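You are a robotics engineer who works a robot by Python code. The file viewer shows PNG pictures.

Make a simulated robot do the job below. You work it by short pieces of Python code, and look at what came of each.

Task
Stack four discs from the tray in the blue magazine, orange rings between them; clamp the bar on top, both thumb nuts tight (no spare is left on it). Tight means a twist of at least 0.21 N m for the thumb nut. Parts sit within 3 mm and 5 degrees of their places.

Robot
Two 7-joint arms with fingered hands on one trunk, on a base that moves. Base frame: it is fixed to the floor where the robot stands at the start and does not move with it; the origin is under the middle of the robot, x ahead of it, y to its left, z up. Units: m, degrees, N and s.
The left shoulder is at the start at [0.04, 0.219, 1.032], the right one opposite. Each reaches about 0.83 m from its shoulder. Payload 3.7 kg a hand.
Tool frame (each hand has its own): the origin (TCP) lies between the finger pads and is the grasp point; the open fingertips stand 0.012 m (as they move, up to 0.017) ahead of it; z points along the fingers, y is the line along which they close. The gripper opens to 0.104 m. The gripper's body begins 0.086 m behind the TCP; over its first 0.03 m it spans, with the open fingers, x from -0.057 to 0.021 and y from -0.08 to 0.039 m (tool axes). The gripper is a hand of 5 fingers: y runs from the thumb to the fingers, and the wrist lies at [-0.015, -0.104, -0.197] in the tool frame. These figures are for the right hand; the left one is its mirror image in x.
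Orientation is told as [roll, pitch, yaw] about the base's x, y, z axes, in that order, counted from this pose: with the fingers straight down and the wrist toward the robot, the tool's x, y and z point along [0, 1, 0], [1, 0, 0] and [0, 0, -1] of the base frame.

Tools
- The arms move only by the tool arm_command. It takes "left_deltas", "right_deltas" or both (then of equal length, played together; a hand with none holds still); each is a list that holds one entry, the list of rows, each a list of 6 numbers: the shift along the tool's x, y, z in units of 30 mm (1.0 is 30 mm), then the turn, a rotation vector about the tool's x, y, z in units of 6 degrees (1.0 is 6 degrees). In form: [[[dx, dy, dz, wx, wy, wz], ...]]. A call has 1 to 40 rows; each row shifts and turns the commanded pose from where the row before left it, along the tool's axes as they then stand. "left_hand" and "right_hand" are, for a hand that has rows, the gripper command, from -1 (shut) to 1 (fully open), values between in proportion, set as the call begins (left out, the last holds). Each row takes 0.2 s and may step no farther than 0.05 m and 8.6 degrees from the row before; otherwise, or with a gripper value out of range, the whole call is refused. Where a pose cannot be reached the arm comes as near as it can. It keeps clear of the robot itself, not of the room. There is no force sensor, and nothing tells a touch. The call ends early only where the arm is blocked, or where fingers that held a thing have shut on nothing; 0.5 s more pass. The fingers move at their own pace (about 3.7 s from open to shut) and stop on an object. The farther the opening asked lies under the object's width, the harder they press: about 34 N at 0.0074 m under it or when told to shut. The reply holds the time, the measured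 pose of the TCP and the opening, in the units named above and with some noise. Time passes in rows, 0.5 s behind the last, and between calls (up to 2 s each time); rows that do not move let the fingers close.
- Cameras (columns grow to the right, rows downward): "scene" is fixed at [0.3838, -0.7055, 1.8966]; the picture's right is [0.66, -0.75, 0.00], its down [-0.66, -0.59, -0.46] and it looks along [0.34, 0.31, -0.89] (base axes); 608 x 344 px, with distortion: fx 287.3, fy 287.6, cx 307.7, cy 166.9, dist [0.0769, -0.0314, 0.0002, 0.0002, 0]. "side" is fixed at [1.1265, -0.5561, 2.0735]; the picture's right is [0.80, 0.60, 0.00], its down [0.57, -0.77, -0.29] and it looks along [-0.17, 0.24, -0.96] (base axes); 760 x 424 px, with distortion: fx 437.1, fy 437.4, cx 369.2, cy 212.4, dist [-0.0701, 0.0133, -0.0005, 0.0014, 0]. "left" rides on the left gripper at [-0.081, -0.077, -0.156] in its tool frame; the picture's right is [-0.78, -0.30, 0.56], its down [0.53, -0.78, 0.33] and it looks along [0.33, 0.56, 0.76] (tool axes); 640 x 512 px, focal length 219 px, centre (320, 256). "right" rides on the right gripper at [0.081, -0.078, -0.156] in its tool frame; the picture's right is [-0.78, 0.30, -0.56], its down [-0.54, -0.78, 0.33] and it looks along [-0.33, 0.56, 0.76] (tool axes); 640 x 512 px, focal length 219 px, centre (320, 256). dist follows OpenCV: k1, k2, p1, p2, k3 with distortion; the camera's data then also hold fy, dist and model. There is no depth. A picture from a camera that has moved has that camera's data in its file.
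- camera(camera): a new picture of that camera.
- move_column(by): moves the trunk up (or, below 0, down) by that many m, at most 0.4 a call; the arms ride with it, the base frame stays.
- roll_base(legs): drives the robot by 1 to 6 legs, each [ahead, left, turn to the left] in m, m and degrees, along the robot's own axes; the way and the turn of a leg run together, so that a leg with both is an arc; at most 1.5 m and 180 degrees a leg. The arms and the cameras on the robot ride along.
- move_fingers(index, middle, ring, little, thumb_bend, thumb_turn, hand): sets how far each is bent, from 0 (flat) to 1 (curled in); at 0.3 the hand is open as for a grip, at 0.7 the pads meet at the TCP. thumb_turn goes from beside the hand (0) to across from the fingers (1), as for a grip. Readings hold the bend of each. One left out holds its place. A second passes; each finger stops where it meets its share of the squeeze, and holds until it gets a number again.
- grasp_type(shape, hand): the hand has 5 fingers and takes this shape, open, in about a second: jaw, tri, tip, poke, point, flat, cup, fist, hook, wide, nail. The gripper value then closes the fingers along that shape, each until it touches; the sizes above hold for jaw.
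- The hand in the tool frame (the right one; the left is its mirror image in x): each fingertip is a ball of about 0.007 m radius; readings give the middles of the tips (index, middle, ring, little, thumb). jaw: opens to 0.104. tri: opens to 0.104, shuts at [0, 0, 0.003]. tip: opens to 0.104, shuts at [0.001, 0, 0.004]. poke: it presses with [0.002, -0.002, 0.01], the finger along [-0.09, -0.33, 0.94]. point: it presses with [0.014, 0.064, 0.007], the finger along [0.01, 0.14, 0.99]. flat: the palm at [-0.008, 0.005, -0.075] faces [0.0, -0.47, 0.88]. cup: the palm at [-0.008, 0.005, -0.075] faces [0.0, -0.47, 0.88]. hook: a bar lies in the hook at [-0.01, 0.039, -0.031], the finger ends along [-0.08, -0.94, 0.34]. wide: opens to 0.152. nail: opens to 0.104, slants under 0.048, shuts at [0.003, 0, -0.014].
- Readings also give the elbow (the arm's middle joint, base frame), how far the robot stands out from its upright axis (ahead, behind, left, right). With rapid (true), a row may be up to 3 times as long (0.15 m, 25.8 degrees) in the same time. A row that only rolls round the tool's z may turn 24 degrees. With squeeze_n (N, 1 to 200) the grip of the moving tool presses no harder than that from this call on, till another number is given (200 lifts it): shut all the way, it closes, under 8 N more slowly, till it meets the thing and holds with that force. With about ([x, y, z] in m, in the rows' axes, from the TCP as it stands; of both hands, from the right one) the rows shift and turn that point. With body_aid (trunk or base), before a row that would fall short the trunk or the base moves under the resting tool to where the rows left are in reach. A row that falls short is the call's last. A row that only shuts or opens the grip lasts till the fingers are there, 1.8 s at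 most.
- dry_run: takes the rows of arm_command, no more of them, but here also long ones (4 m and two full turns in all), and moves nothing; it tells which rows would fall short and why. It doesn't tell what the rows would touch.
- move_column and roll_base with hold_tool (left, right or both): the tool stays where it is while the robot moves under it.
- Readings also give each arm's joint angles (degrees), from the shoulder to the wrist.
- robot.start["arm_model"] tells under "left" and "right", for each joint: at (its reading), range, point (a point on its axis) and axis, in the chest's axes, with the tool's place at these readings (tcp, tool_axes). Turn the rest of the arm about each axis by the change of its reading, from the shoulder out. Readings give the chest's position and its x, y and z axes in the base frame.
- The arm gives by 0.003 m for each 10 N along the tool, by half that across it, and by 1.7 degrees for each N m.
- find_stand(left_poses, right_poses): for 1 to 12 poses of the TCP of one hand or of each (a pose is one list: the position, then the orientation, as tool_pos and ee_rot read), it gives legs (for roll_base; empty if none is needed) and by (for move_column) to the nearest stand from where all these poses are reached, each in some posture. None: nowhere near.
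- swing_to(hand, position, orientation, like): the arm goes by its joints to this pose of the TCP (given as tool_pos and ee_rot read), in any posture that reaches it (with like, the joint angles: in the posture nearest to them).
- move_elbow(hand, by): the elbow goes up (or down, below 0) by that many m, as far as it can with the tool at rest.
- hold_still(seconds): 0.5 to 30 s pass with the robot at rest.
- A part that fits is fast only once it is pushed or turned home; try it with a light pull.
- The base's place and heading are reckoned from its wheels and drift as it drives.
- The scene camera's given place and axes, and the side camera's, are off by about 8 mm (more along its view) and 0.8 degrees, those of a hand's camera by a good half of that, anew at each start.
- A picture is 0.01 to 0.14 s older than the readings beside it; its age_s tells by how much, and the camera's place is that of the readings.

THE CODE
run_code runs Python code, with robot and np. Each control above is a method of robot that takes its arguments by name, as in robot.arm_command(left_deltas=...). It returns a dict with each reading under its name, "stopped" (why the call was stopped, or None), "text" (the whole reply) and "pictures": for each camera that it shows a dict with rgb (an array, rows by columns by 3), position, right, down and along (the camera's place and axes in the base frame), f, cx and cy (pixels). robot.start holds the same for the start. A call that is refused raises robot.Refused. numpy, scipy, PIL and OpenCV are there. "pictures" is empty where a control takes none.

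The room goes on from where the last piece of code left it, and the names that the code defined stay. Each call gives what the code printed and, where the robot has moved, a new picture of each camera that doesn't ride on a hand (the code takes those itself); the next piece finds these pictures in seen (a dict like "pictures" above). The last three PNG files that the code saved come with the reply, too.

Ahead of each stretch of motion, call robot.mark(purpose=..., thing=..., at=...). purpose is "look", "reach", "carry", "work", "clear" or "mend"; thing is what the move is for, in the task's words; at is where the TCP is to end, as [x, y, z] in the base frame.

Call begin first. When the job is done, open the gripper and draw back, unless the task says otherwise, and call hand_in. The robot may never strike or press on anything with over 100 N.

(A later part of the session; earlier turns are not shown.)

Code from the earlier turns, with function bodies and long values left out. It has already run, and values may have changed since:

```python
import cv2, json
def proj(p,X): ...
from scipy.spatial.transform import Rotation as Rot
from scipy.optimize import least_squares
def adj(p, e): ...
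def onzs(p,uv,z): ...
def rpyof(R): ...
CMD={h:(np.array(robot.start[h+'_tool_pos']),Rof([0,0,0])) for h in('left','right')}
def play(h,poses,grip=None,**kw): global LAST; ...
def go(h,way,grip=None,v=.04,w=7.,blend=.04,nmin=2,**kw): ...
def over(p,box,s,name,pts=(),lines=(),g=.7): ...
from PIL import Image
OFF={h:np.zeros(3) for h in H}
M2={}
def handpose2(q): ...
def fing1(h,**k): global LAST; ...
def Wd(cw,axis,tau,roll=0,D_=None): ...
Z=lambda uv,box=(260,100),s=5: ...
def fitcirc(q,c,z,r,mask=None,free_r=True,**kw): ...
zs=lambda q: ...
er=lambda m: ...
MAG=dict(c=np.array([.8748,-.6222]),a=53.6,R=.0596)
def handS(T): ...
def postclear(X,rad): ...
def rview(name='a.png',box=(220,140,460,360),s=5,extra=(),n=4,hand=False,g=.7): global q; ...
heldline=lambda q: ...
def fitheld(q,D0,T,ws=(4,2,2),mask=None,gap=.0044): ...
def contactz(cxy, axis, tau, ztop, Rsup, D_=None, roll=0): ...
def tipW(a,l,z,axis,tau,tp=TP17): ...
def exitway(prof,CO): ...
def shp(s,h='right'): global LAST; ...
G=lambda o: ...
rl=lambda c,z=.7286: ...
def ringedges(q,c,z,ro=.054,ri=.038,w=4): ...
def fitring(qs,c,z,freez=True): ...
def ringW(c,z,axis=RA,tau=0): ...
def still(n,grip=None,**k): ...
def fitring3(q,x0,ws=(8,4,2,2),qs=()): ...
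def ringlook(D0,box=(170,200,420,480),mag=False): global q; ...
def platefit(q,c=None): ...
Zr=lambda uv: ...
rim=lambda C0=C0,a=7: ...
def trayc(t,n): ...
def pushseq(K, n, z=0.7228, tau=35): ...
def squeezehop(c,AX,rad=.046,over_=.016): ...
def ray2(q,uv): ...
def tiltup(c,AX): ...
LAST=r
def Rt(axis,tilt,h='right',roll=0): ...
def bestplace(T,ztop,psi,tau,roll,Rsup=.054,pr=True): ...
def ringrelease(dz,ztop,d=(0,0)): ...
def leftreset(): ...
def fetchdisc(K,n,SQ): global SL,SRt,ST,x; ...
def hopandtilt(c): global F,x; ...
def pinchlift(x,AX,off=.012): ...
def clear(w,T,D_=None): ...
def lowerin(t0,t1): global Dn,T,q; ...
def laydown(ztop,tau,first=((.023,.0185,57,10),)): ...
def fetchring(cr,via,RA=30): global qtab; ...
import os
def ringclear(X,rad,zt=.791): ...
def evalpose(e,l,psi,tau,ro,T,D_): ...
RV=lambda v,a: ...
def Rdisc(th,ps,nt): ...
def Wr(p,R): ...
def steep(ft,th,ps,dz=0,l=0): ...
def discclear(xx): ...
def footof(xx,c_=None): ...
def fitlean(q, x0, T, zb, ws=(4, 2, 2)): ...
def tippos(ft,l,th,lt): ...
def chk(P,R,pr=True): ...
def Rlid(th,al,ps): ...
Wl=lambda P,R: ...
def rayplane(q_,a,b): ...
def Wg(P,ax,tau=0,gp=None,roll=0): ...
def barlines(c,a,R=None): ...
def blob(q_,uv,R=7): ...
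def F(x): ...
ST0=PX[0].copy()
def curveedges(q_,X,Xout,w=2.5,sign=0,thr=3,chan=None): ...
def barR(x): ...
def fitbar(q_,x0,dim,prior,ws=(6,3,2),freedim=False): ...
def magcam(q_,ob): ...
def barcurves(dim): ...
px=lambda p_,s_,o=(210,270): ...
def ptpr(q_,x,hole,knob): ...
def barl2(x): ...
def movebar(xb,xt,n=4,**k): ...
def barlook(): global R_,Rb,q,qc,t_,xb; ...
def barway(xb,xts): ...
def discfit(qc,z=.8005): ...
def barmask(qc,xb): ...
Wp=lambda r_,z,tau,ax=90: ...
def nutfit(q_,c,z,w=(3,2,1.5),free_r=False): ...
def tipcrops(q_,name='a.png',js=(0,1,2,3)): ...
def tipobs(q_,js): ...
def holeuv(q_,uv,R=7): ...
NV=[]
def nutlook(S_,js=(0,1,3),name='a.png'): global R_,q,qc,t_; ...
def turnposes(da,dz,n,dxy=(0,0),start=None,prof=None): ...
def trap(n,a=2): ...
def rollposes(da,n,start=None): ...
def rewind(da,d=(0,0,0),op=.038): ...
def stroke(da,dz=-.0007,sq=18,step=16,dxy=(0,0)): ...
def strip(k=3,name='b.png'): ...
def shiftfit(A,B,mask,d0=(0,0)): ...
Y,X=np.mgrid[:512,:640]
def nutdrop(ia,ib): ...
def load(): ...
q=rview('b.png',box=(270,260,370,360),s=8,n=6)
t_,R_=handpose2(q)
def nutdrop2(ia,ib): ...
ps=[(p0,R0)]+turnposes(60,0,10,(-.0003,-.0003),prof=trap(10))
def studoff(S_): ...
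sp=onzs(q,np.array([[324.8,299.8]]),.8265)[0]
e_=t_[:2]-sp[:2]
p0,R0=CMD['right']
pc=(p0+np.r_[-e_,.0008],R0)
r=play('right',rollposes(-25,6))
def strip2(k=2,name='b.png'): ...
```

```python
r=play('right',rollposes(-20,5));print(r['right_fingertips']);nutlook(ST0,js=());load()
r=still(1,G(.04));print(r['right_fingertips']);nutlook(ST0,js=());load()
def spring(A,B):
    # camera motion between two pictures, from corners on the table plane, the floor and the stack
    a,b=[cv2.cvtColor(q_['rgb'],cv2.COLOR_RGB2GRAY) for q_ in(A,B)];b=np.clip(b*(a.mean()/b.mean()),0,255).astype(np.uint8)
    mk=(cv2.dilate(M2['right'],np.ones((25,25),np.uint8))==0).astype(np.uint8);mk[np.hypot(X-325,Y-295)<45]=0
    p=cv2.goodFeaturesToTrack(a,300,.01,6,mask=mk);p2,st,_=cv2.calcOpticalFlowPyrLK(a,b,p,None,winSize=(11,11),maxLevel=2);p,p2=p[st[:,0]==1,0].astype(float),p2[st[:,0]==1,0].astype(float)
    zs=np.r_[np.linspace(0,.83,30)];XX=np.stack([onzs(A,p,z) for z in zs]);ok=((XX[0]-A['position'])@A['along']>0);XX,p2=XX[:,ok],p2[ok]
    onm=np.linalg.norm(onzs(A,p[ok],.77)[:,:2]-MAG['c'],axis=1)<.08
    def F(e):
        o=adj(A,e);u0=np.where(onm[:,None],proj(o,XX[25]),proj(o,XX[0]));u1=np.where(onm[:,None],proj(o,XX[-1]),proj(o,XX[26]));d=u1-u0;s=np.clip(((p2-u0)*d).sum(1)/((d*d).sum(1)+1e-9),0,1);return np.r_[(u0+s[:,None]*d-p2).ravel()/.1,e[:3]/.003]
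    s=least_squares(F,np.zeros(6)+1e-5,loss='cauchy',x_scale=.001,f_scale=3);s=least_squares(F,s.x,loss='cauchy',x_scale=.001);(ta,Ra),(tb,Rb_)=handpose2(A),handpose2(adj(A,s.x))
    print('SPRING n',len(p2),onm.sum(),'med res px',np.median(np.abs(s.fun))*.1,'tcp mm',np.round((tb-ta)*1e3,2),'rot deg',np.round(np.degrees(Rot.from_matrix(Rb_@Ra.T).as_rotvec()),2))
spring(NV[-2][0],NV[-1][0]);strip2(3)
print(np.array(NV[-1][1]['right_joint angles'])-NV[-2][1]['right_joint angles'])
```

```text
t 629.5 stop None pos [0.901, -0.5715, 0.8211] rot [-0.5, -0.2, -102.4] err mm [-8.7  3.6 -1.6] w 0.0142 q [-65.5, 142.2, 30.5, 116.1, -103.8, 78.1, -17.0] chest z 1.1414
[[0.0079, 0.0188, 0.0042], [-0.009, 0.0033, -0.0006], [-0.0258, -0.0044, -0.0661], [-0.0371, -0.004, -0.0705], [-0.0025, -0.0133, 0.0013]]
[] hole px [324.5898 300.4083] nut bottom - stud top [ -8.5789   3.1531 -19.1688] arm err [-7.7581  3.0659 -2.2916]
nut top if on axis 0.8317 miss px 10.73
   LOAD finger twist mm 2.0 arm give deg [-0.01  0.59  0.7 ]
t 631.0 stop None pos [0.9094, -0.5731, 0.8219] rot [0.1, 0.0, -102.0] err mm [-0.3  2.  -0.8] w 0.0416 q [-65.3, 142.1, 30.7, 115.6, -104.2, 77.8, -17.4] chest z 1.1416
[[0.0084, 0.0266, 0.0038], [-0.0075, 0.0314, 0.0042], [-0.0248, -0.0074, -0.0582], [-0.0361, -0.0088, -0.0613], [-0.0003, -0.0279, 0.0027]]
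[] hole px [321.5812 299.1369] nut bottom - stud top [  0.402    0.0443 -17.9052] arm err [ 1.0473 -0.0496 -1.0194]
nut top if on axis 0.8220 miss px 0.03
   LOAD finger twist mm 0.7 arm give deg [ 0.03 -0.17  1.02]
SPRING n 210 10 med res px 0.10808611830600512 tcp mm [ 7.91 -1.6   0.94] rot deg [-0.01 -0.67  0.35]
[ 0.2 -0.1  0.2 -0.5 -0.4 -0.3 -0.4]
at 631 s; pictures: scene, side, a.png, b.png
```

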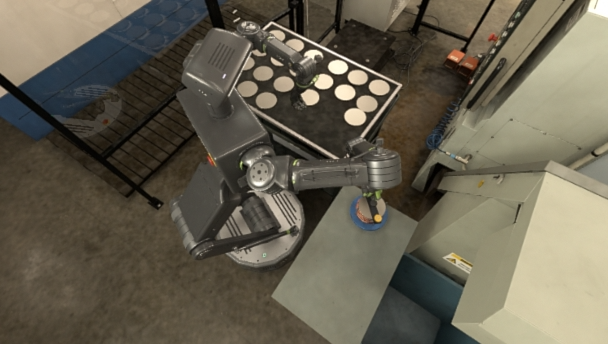

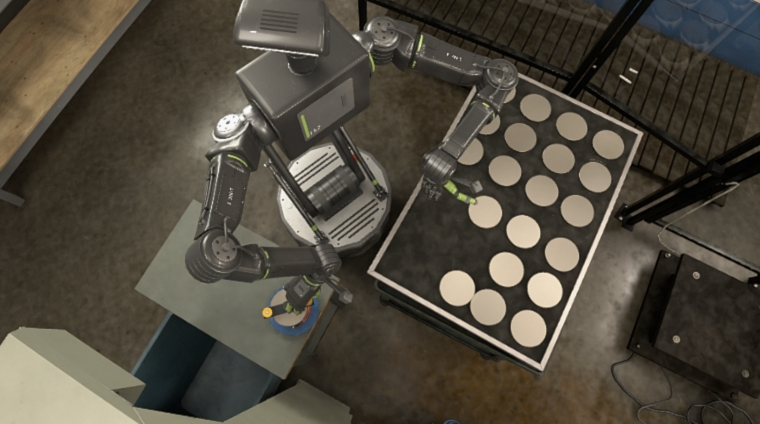

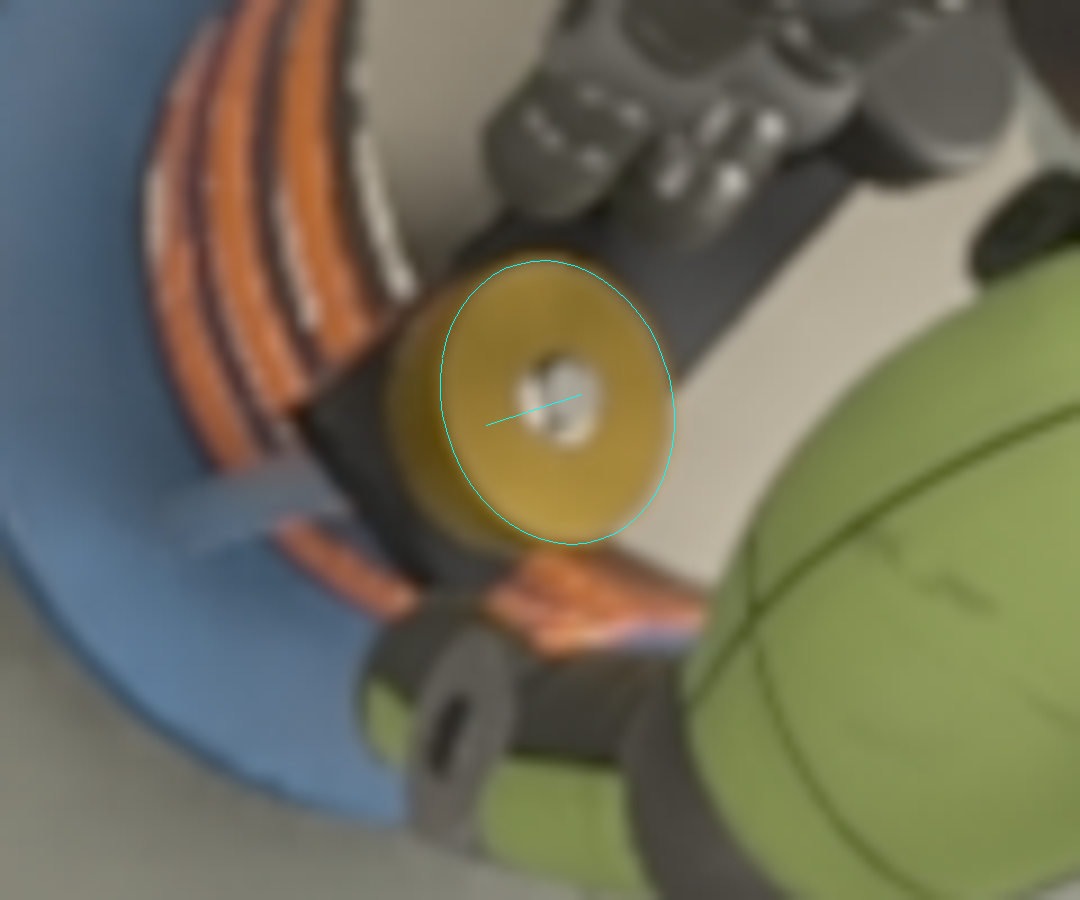

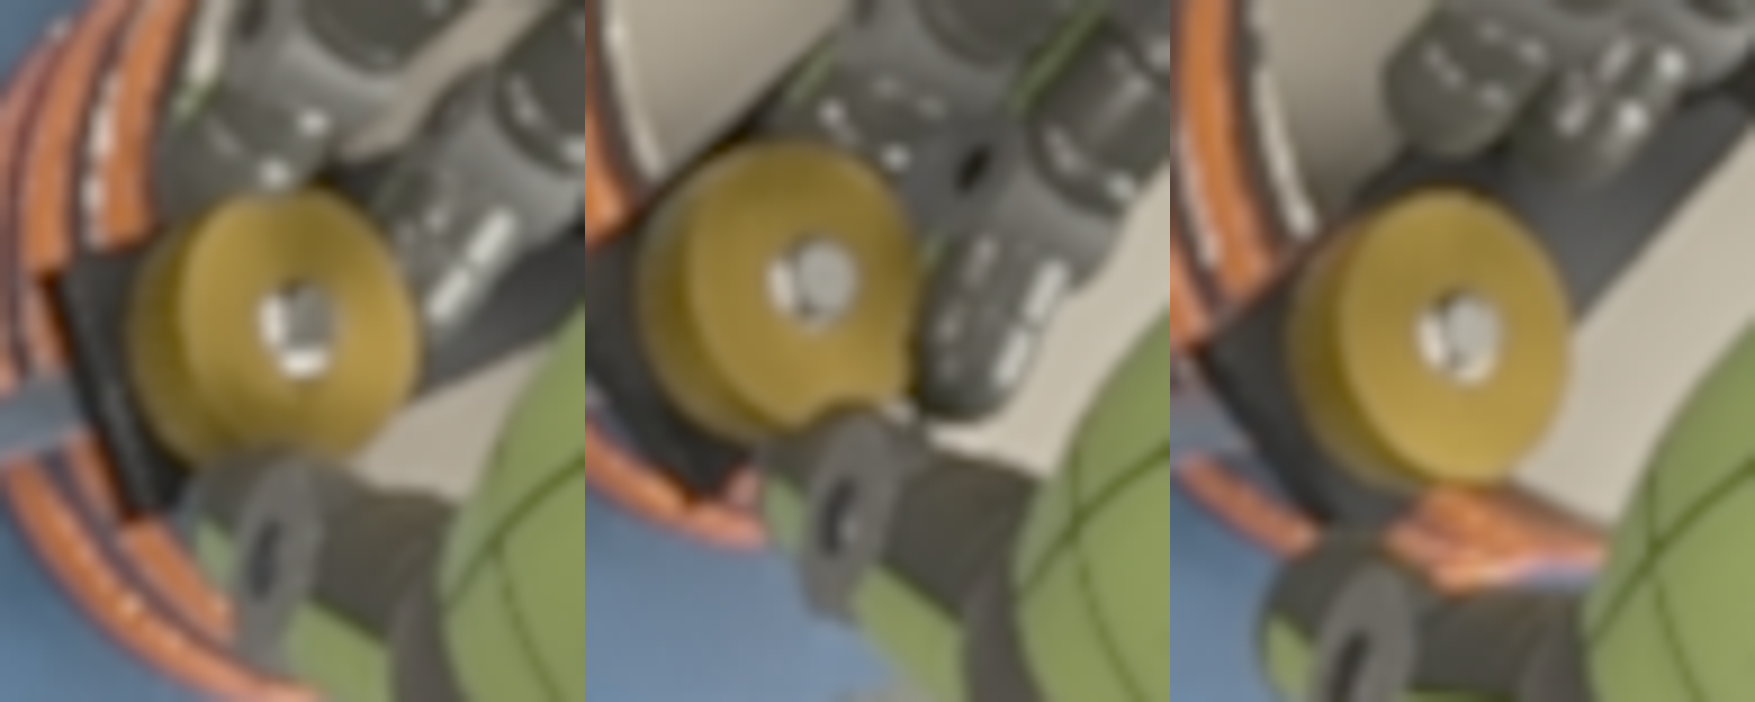

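```python
robot.mark(purpose='work',thing='thumb nut',at=list(CMD['right'][0]))
r=fing1('right',index=.54,middle=.56,thumb_bend=.57,thumb_turn=.95)
nutlook(ST0,js=())
print(LAST['right_bend'],LAST['right_shape'])
```

```text
632.3 None right [0.54, 0.48, 0.95, 0.96, 0.55, 0.97] [[0.0051, 0.0272, 0.0042], [-0.0056, 0.0351, 0.0048], [-0.0253, -0.007, -0.0563], [-0.0361, -0.0088, -0.0613], [0.0069, -0.0269, 0.0031]]
[] hole px [318.7591 297.8282] nut bottom - stud top [ -1.8831   1.9072 -18.3875] arm err [-1.1999  1.8206 -1.5034]
nut top if on axis 0.8194 miss px 1.03
[0.54, 0.48, 0.95, 0.96, 0.55, 0.97] fingers
at 632 s; pictures: scene, side, a.png
```

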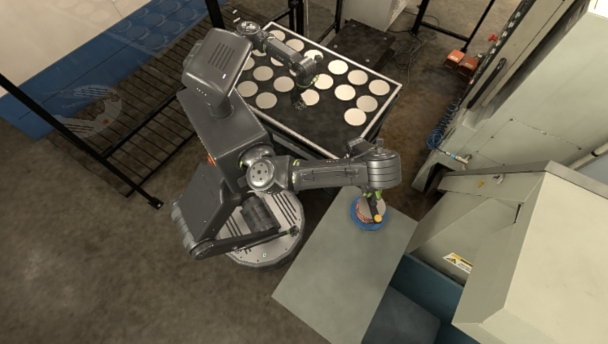

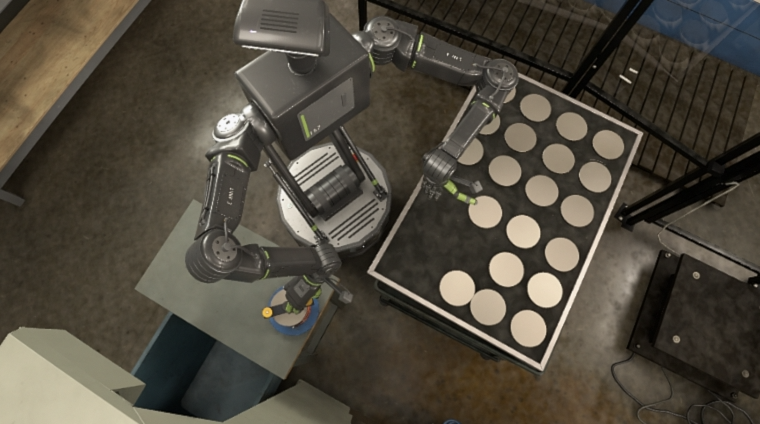

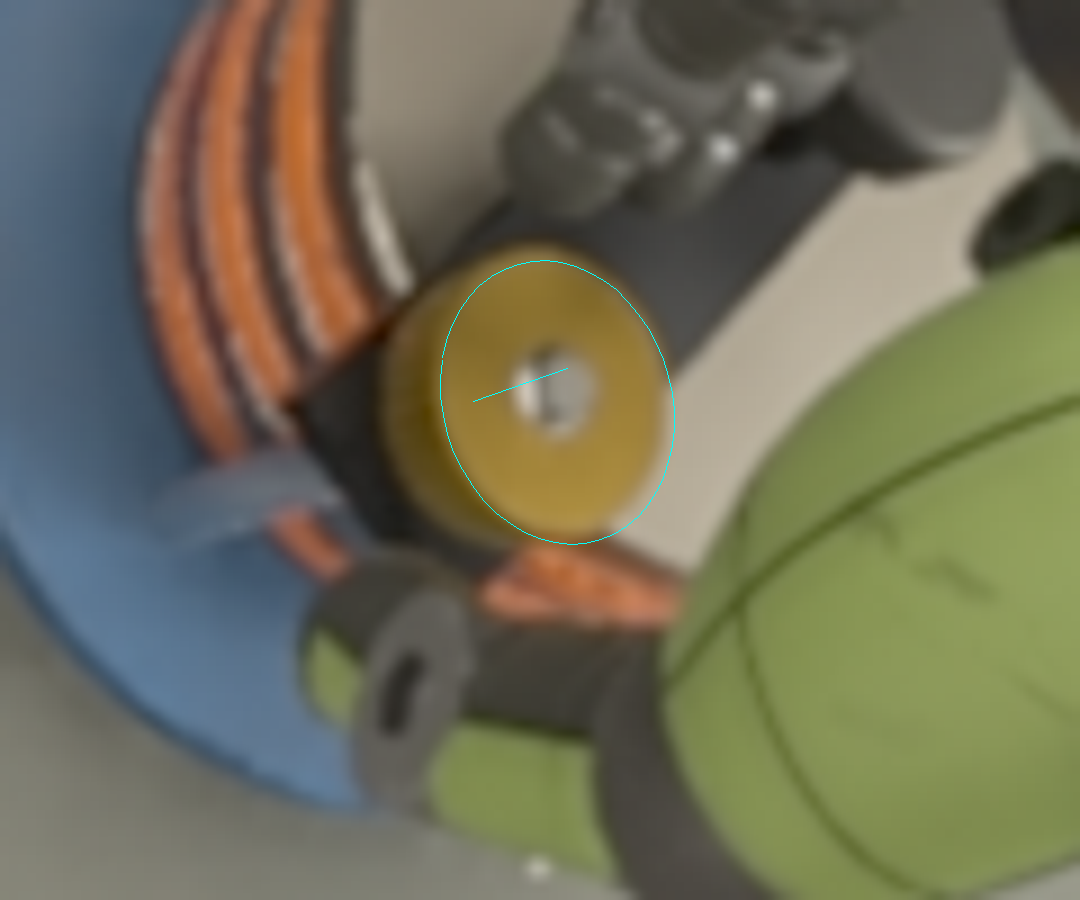

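```python
for i in range(2):
    r=fing1('right',index=.54,middle=.57,thumb_bend=.57,thumb_turn=.97);T=np.array(r['right_fingertips'])
    if np.abs(T[1,:2]-[-.011,.0245]).max()<.002:break
nutlook(ST0,js=())
```

```text
633.6 None right [0.54, 0.47, 0.95, 0.96, 0.55, 0.99] [[0.0051, 0.0272, 0.0042], [-0.0055, 0.0365, 0.0064], [-0.0253, -0.007, -0.0563], [-0.0361, -0.0088, -0.0613], [0.0039, -0.027, 0.0029]]
635.1 None right [0.54, 0.48, 0.95, 0.96, 0.55, 0.99] [[0.0051, 0.0272, 0.0042], [-0.0056, 0.0355, 0.0044], [-0.0253, -0.007, -0.0563], [-0.0361, -0.0088, -0.0613], [0.0039, -0.027, 0.0029]]
[] hole px [320.6482 298.6801] nut bottom - stud top [ -1.8964   1.8383 -18.3825] arm err [-1.2219  1.7448 -1.4979]
nut top if on axis 0.8218 miss px 2.39
at 635 s; pictures: scene, side, a.png
```

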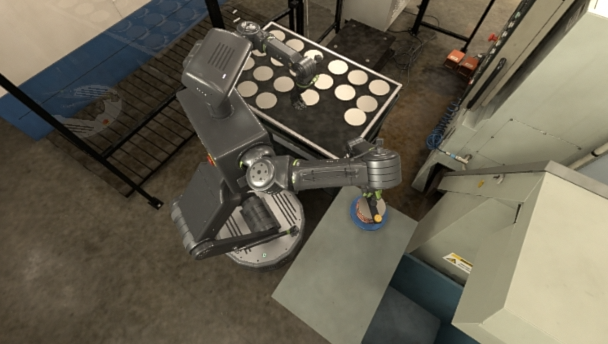

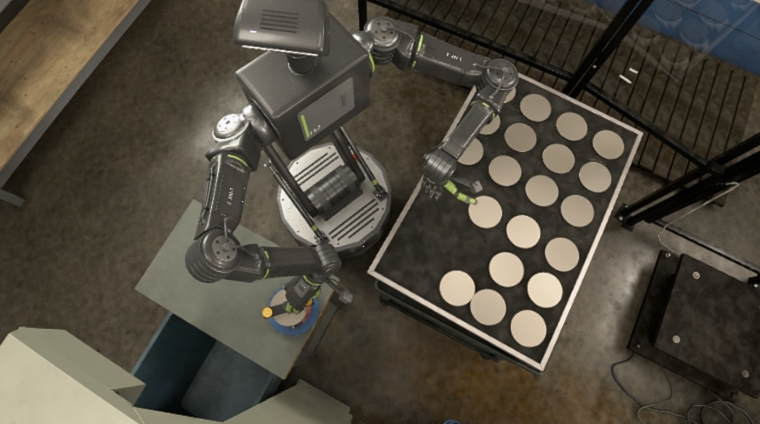

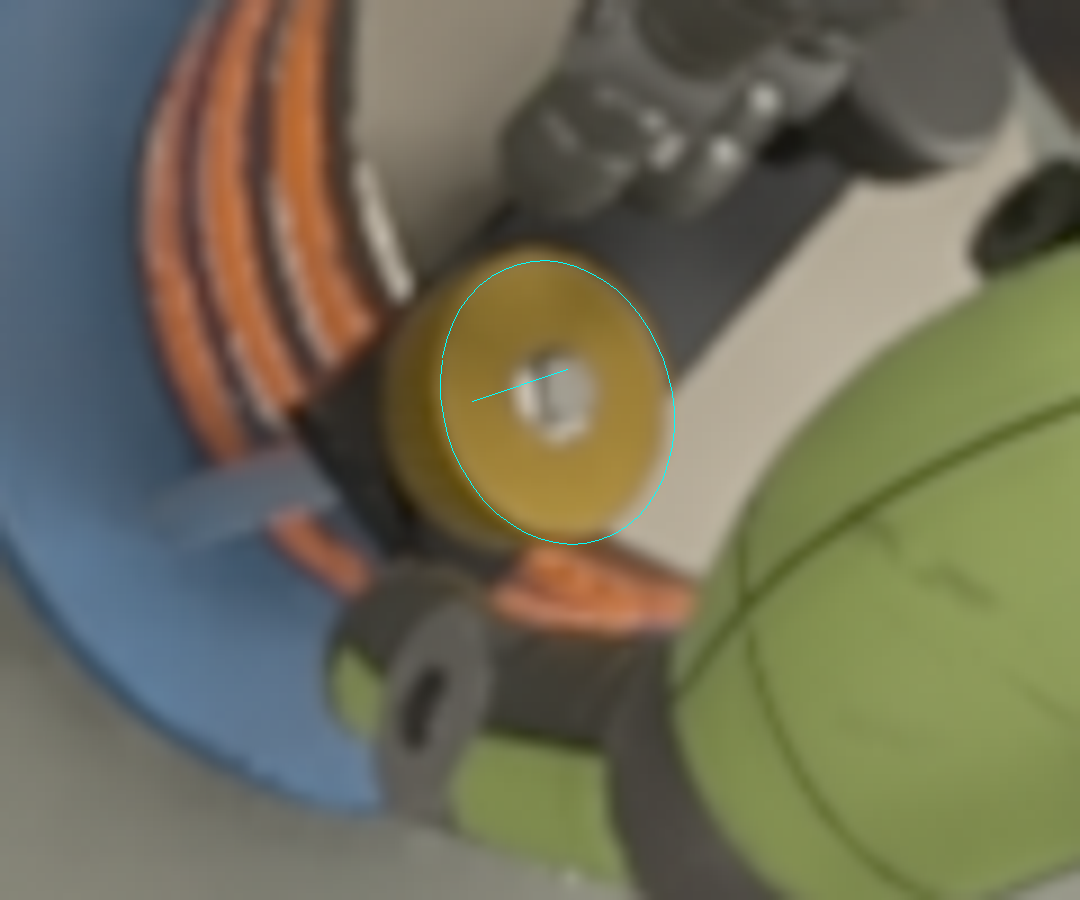

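```python
robot.mark(purpose='mend',thing='thumb nut',at=list(CMD['right'][0]))
p0,R0=CMD['right'];R1=RV([0,0,1],40)@R0
r=go('right',[Wr(p0+R1@[.003,0,0]-OFF['right'],R1)],squeeze_n=34);print(r['right_fingertips'])
for i in range(2):
    r=fing1('right',index=.36,middle=.56);T=np.array(r['right_fingertips'])
    if np.abs(T[1,:2]-[-.011,.0255]).max()<.002:break
nutlook(ST0,js=())
```

```text
t 637.2 stop None pos [0.9105, -0.5725, 0.8218] rot [-0.1, 0.0, -62.3] err mm [-1.9  1.2 -0.9] w 0.0397 q [-59.1, 135.2, 20.3, 127.2, -134.7, 66.3, -37.1] chest z 1.141
[[0.0051, 0.0272, 0.0042], [-0.0116, 0.0323, 0.0031], [-0.0253, -0.007, -0.0563], [-0.0361, -0.0088, -0.0613], [0.0039, -0.027, 0.0029]]
638.0 None right [0.36, 0.56, 0.95, 0.96, 0.54, 0.99] [[0.0059, 0.0517, 0.0042], [-0.011, 0.0254, 0.0043], [-0.0253, -0.007, -0.0563], [-0.0361, -0.0088, -0.0613], [0.0039, -0.027, 0.0029]]
[] hole px [322.3288 300.1653] nut bottom - stud top [  0.0251   2.679  -18.3441] arm err [-2.2019  1.5395 -1.4594]
nut top if on axis 0.8192 miss px 2.40
at 638 s; pictures: scene, side, a.png
```

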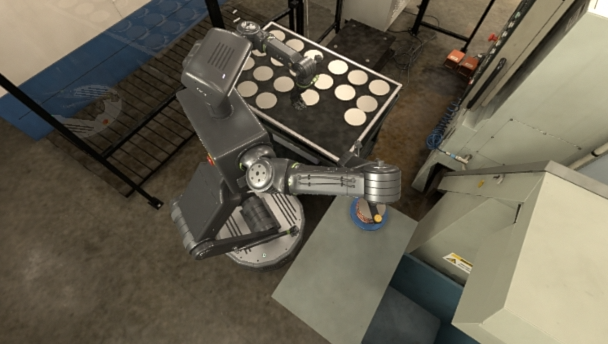

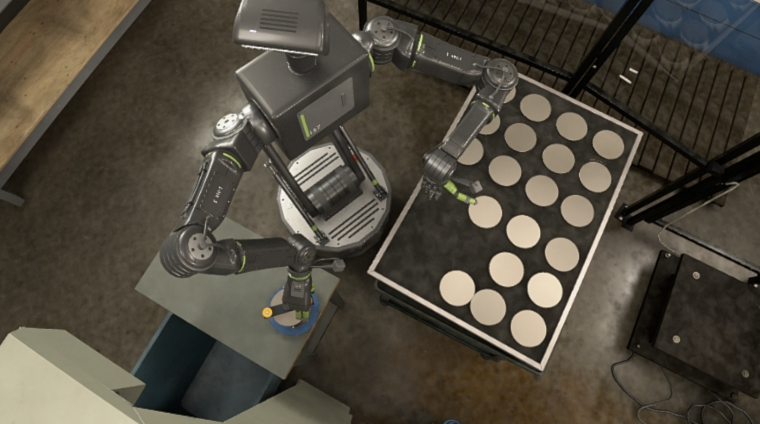

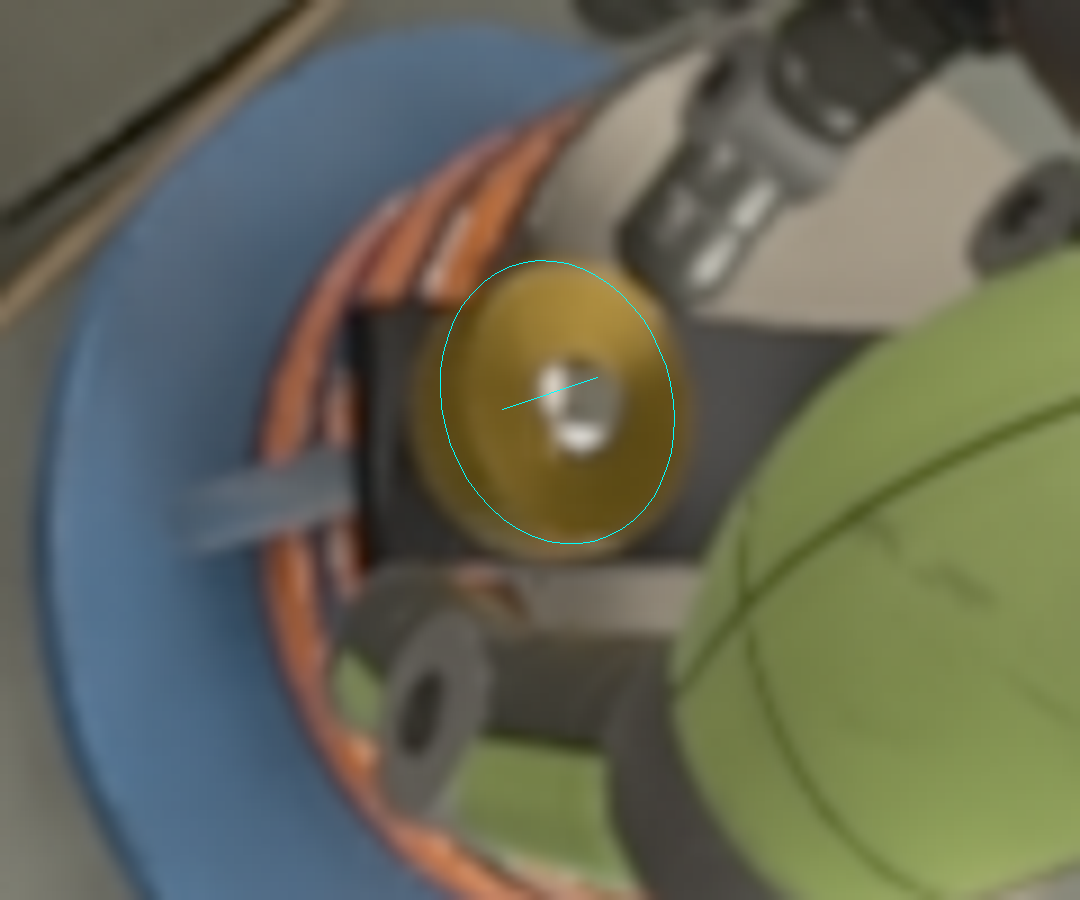

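```python
sp=onzs(q,np.array([[325.3,298.6]]),.8265)[0];nt=(sp-t_)@R_;print('stud in tool',nt*1e3)
robot.mark(purpose='work',thing='thumb nut',at=list(CMD['right'][0]))
def pinchinfo():
    T=np.array(LAST['right_fingertips']);d=(T[4]-T[1])*1e3;print('   PINCH offset %.1f gap %.1f lead deg %.0f'%(d[0],np.hypot(*d[:2]),np.degrees(np.arctan2(d[0],-d[1]))),LAST['right_tool_pos'],LAST['right_ee_rot'],LAST['right_joint angles'])
r=fing1('right',middle=.80,thumb_bend=.80);pinchinfo()
nutlook(ST0,js=());spring(NV[-2][0],NV[-1][0]);strip2(2)
```

```text
stud in tool [-1.564   0.2805 -5.2601]
639.1 None right [0.36, 0.58, 0.95, 0.96, 0.72, 0.99] [[0.0059, 0.0517, 0.0042], [-0.0132, 0.0231, 0.0031], [-0.0253, -0.007, -0.0563], [-0.0361, -0.0088, -0.0613], [0.008, -0.0069, 0.0038]]
   PINCH offset 21.2 gap 36.7 lead deg 35 [0.9082, -0.566, 0.8205] [-0.1, 0.5, -62.0] [-59.4, 135.5, 20.6, 127.5, -134.6, 66.2, -36.8]
[] hole px [326.132  295.2706] nut bottom - stud top [ -0.4645   8.8709 -18.7404] arm err [-2.6401  7.6674 -1.8549]
nut top if on axis 0.8189 miss px 1.62
SPRING n 253 1 med res px 0.05966227573977534 tcp mm [-1.05  5.59 -0.09] rot deg [0.32 0.19 0.41]
at 639 s; pictures: scene, side, a.png, b.png
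```

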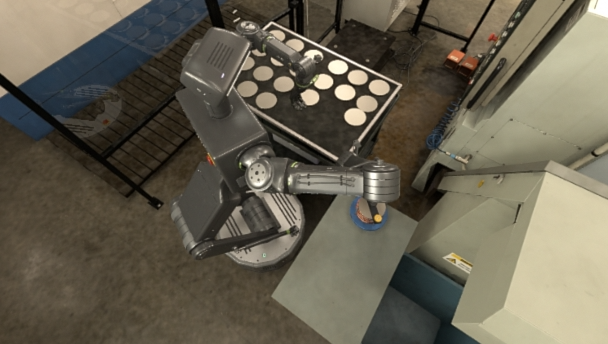

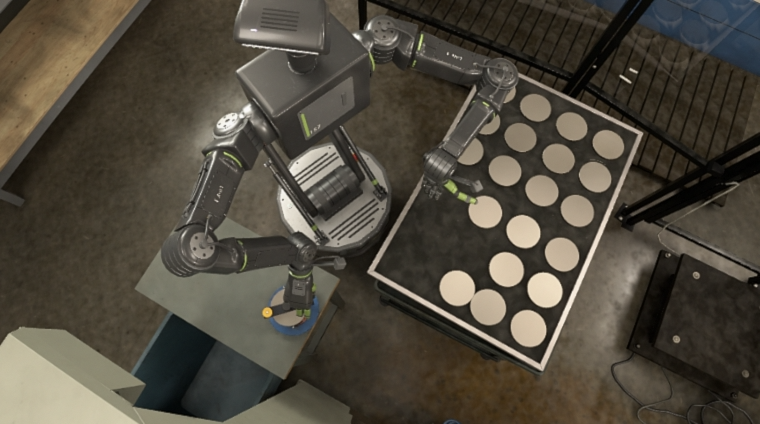

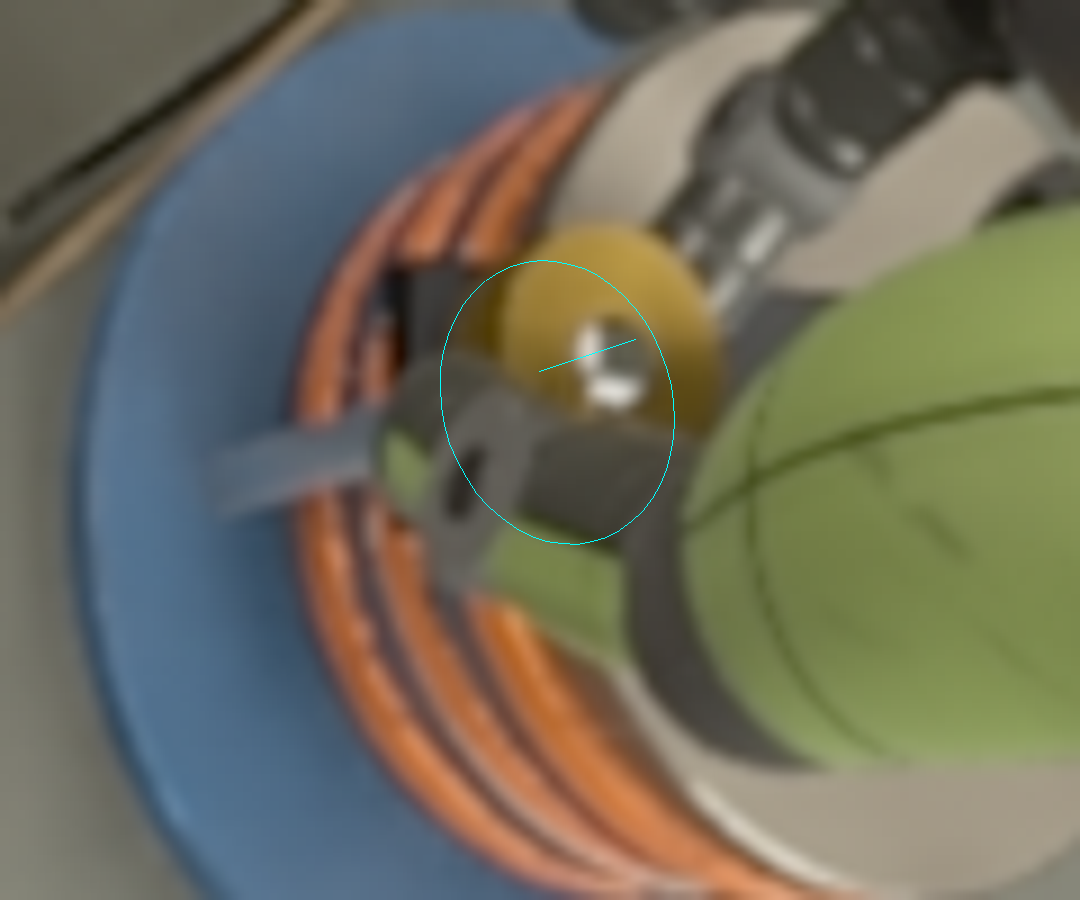

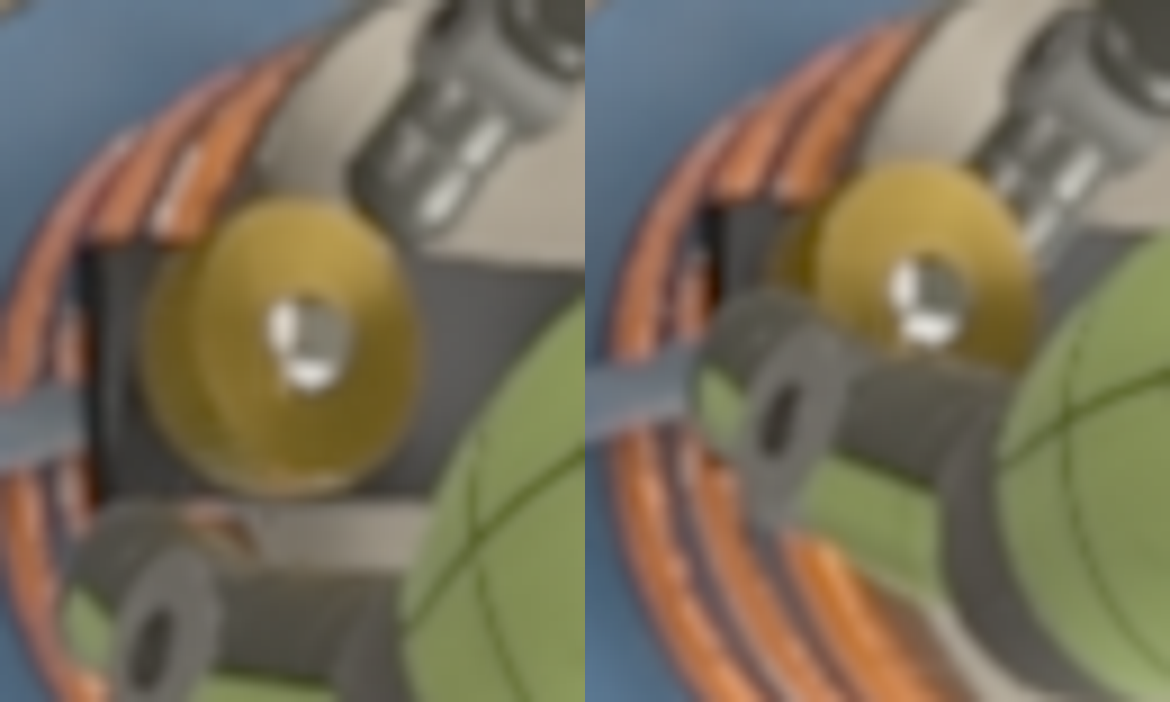

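```python
NT=np.array([-.003,0,-.002])
r=play('right',turnposes(-16,0,5));print(r['right_fingertips']);pinchinfo()
nutlook(ST0,js=());strip2(2)
```

```text
t 640.4 stop None pos [0.9113, -0.5652, 0.821] rot [0.4, 0.3, -77.8] err mm [-1.4  9.3 -1.7] w 0.0445 q [-62.4, 138.8, 25.8, 123.8, -122.5, 71.9, -27.8] chest z 1.1436
[[0.0059, 0.0517, 0.0042], [-0.011, 0.0241, 0.005], [-0.0253, -0.007, -0.0563], [-0.0361, -0.0088, -0.0613], [0.0016, -0.0072, 0.0034]]
   PINCH offset 12.6 gap 33.7 lead deg 22 [0.9113, -0.5652, 0.821] [0.4, 0.3, -77.8] [-62.4, 138.8, 25.8, 123.8, -122.5, 71.9, -27.8]
[] hole px [328.4948 295.3149] nut bottom - stud top [  2.0653   8.3963 -17.1281] arm err [-0.3823  7.8563 -0.2392]
nut top if on axis 0.8241 miss px 2.30
at 640 s; pictures: scene, side, a.png, b.png
```

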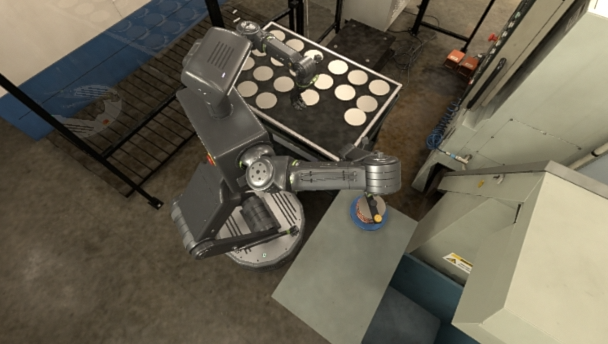

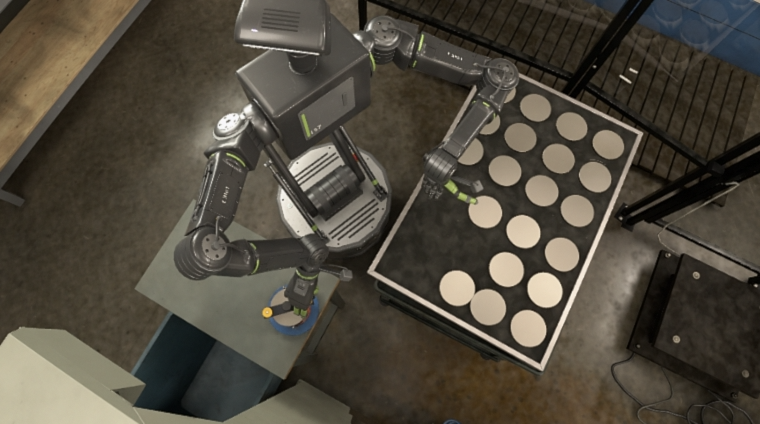

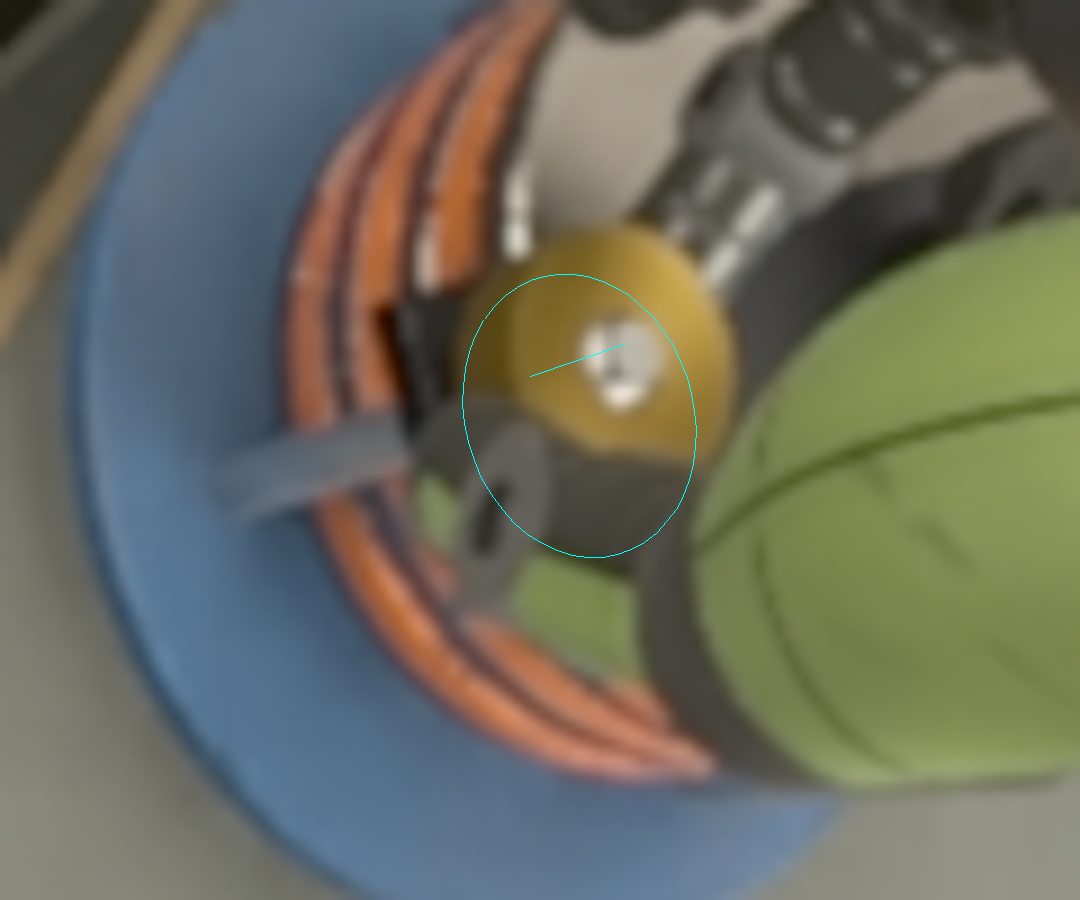

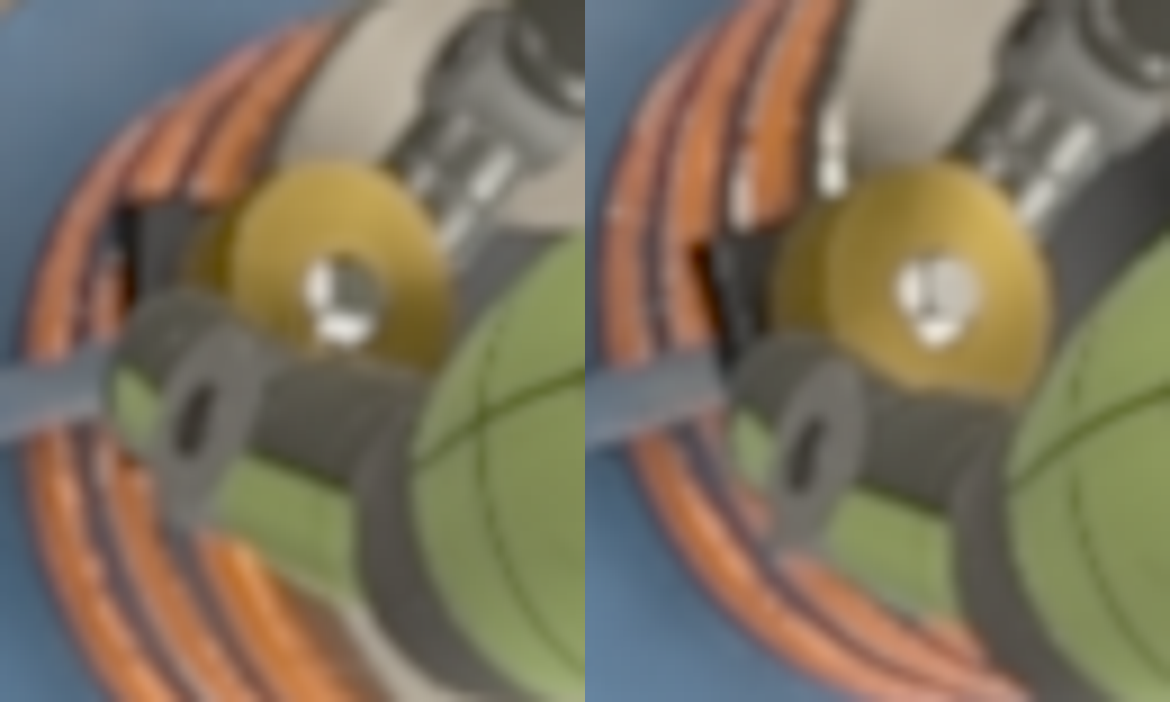

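```python
r=play('right',turnposes(-14,0,5));print(r['right_fingertips']);pinchinfo()
nutlook(ST0,js=())
r=fing1('right',middle=.55,thumb_bend=.56);pinchinfo();nutlook(ST0,js=());spring(NV[-2][0],NV[-1][0]);strip2(3)
```

```text
t 641.7 stop None pos [0.9162, -0.566, 0.8217] rot [0.5, 0.4, -91.9] err mm [ 3.5  9.2 -1. ] w 0.0468 q [-64.6, 141.3, 29.5, 118.7, -111.5, 75.4, -21.5] chest z 1.1429
[[0.0059, 0.0517, 0.0042], [-0.0102, 0.0244, 0.0049], [-0.0253, -0.007, -0.0563], [-0.0361, -0.0088, -0.0613], [-0.0035, -0.0096, 0.0028]]
   PINCH offset 6.7 gap 34.7 lead deg 11 [0.9162, -0.566, 0.8217] [0.5, 0.4, -91.9] [-64.6, 141.3, 29.5, 118.7, -111.5, 75.4, -21.5]
[] hole px [326.4538 298.6307] nut bottom - stud top [  4.8695   7.3362 -17.6992] arm err [ 2.4272  7.4301 -0.8103]
nut top if on axis 0.8185 miss px 3.89
642.8 None right [0.36, 0.55, 0.95, 0.96, 0.5, 0.98] [[0.0059, 0.0517, 0.0042], [-0.0112, 0.0248, 0.0042], [-0.0253, -0.007, -0.0563], [-0.0361, -0.0088, -0.0613], [0.0048, -0.0279, 0.0035]]
   PINCH offset 16.0 gap 55.1 lead deg 17 [0.909, -0.5747, 0.8211] [0.0, 0.0, -92.5] [-64.5, 140.9, 29.0, 118.6, -111.3, 75.8, -21.9]
[] hole px [322.5879 301.3161] nut bottom - stud top [  0.1032   0.3068 -18.7152] arm err [-2.2614  0.4665 -1.8304]
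nut top if on axis 0.8217 miss px 2.77
SPRING n 175 0 med res px 0.14894872161744388 tcp mm [-4.99 -7.29 -0.51] rot deg [-0.29  0.49 -0.61]
at 643 s; pictures: scene, side, a.png, b.png
```

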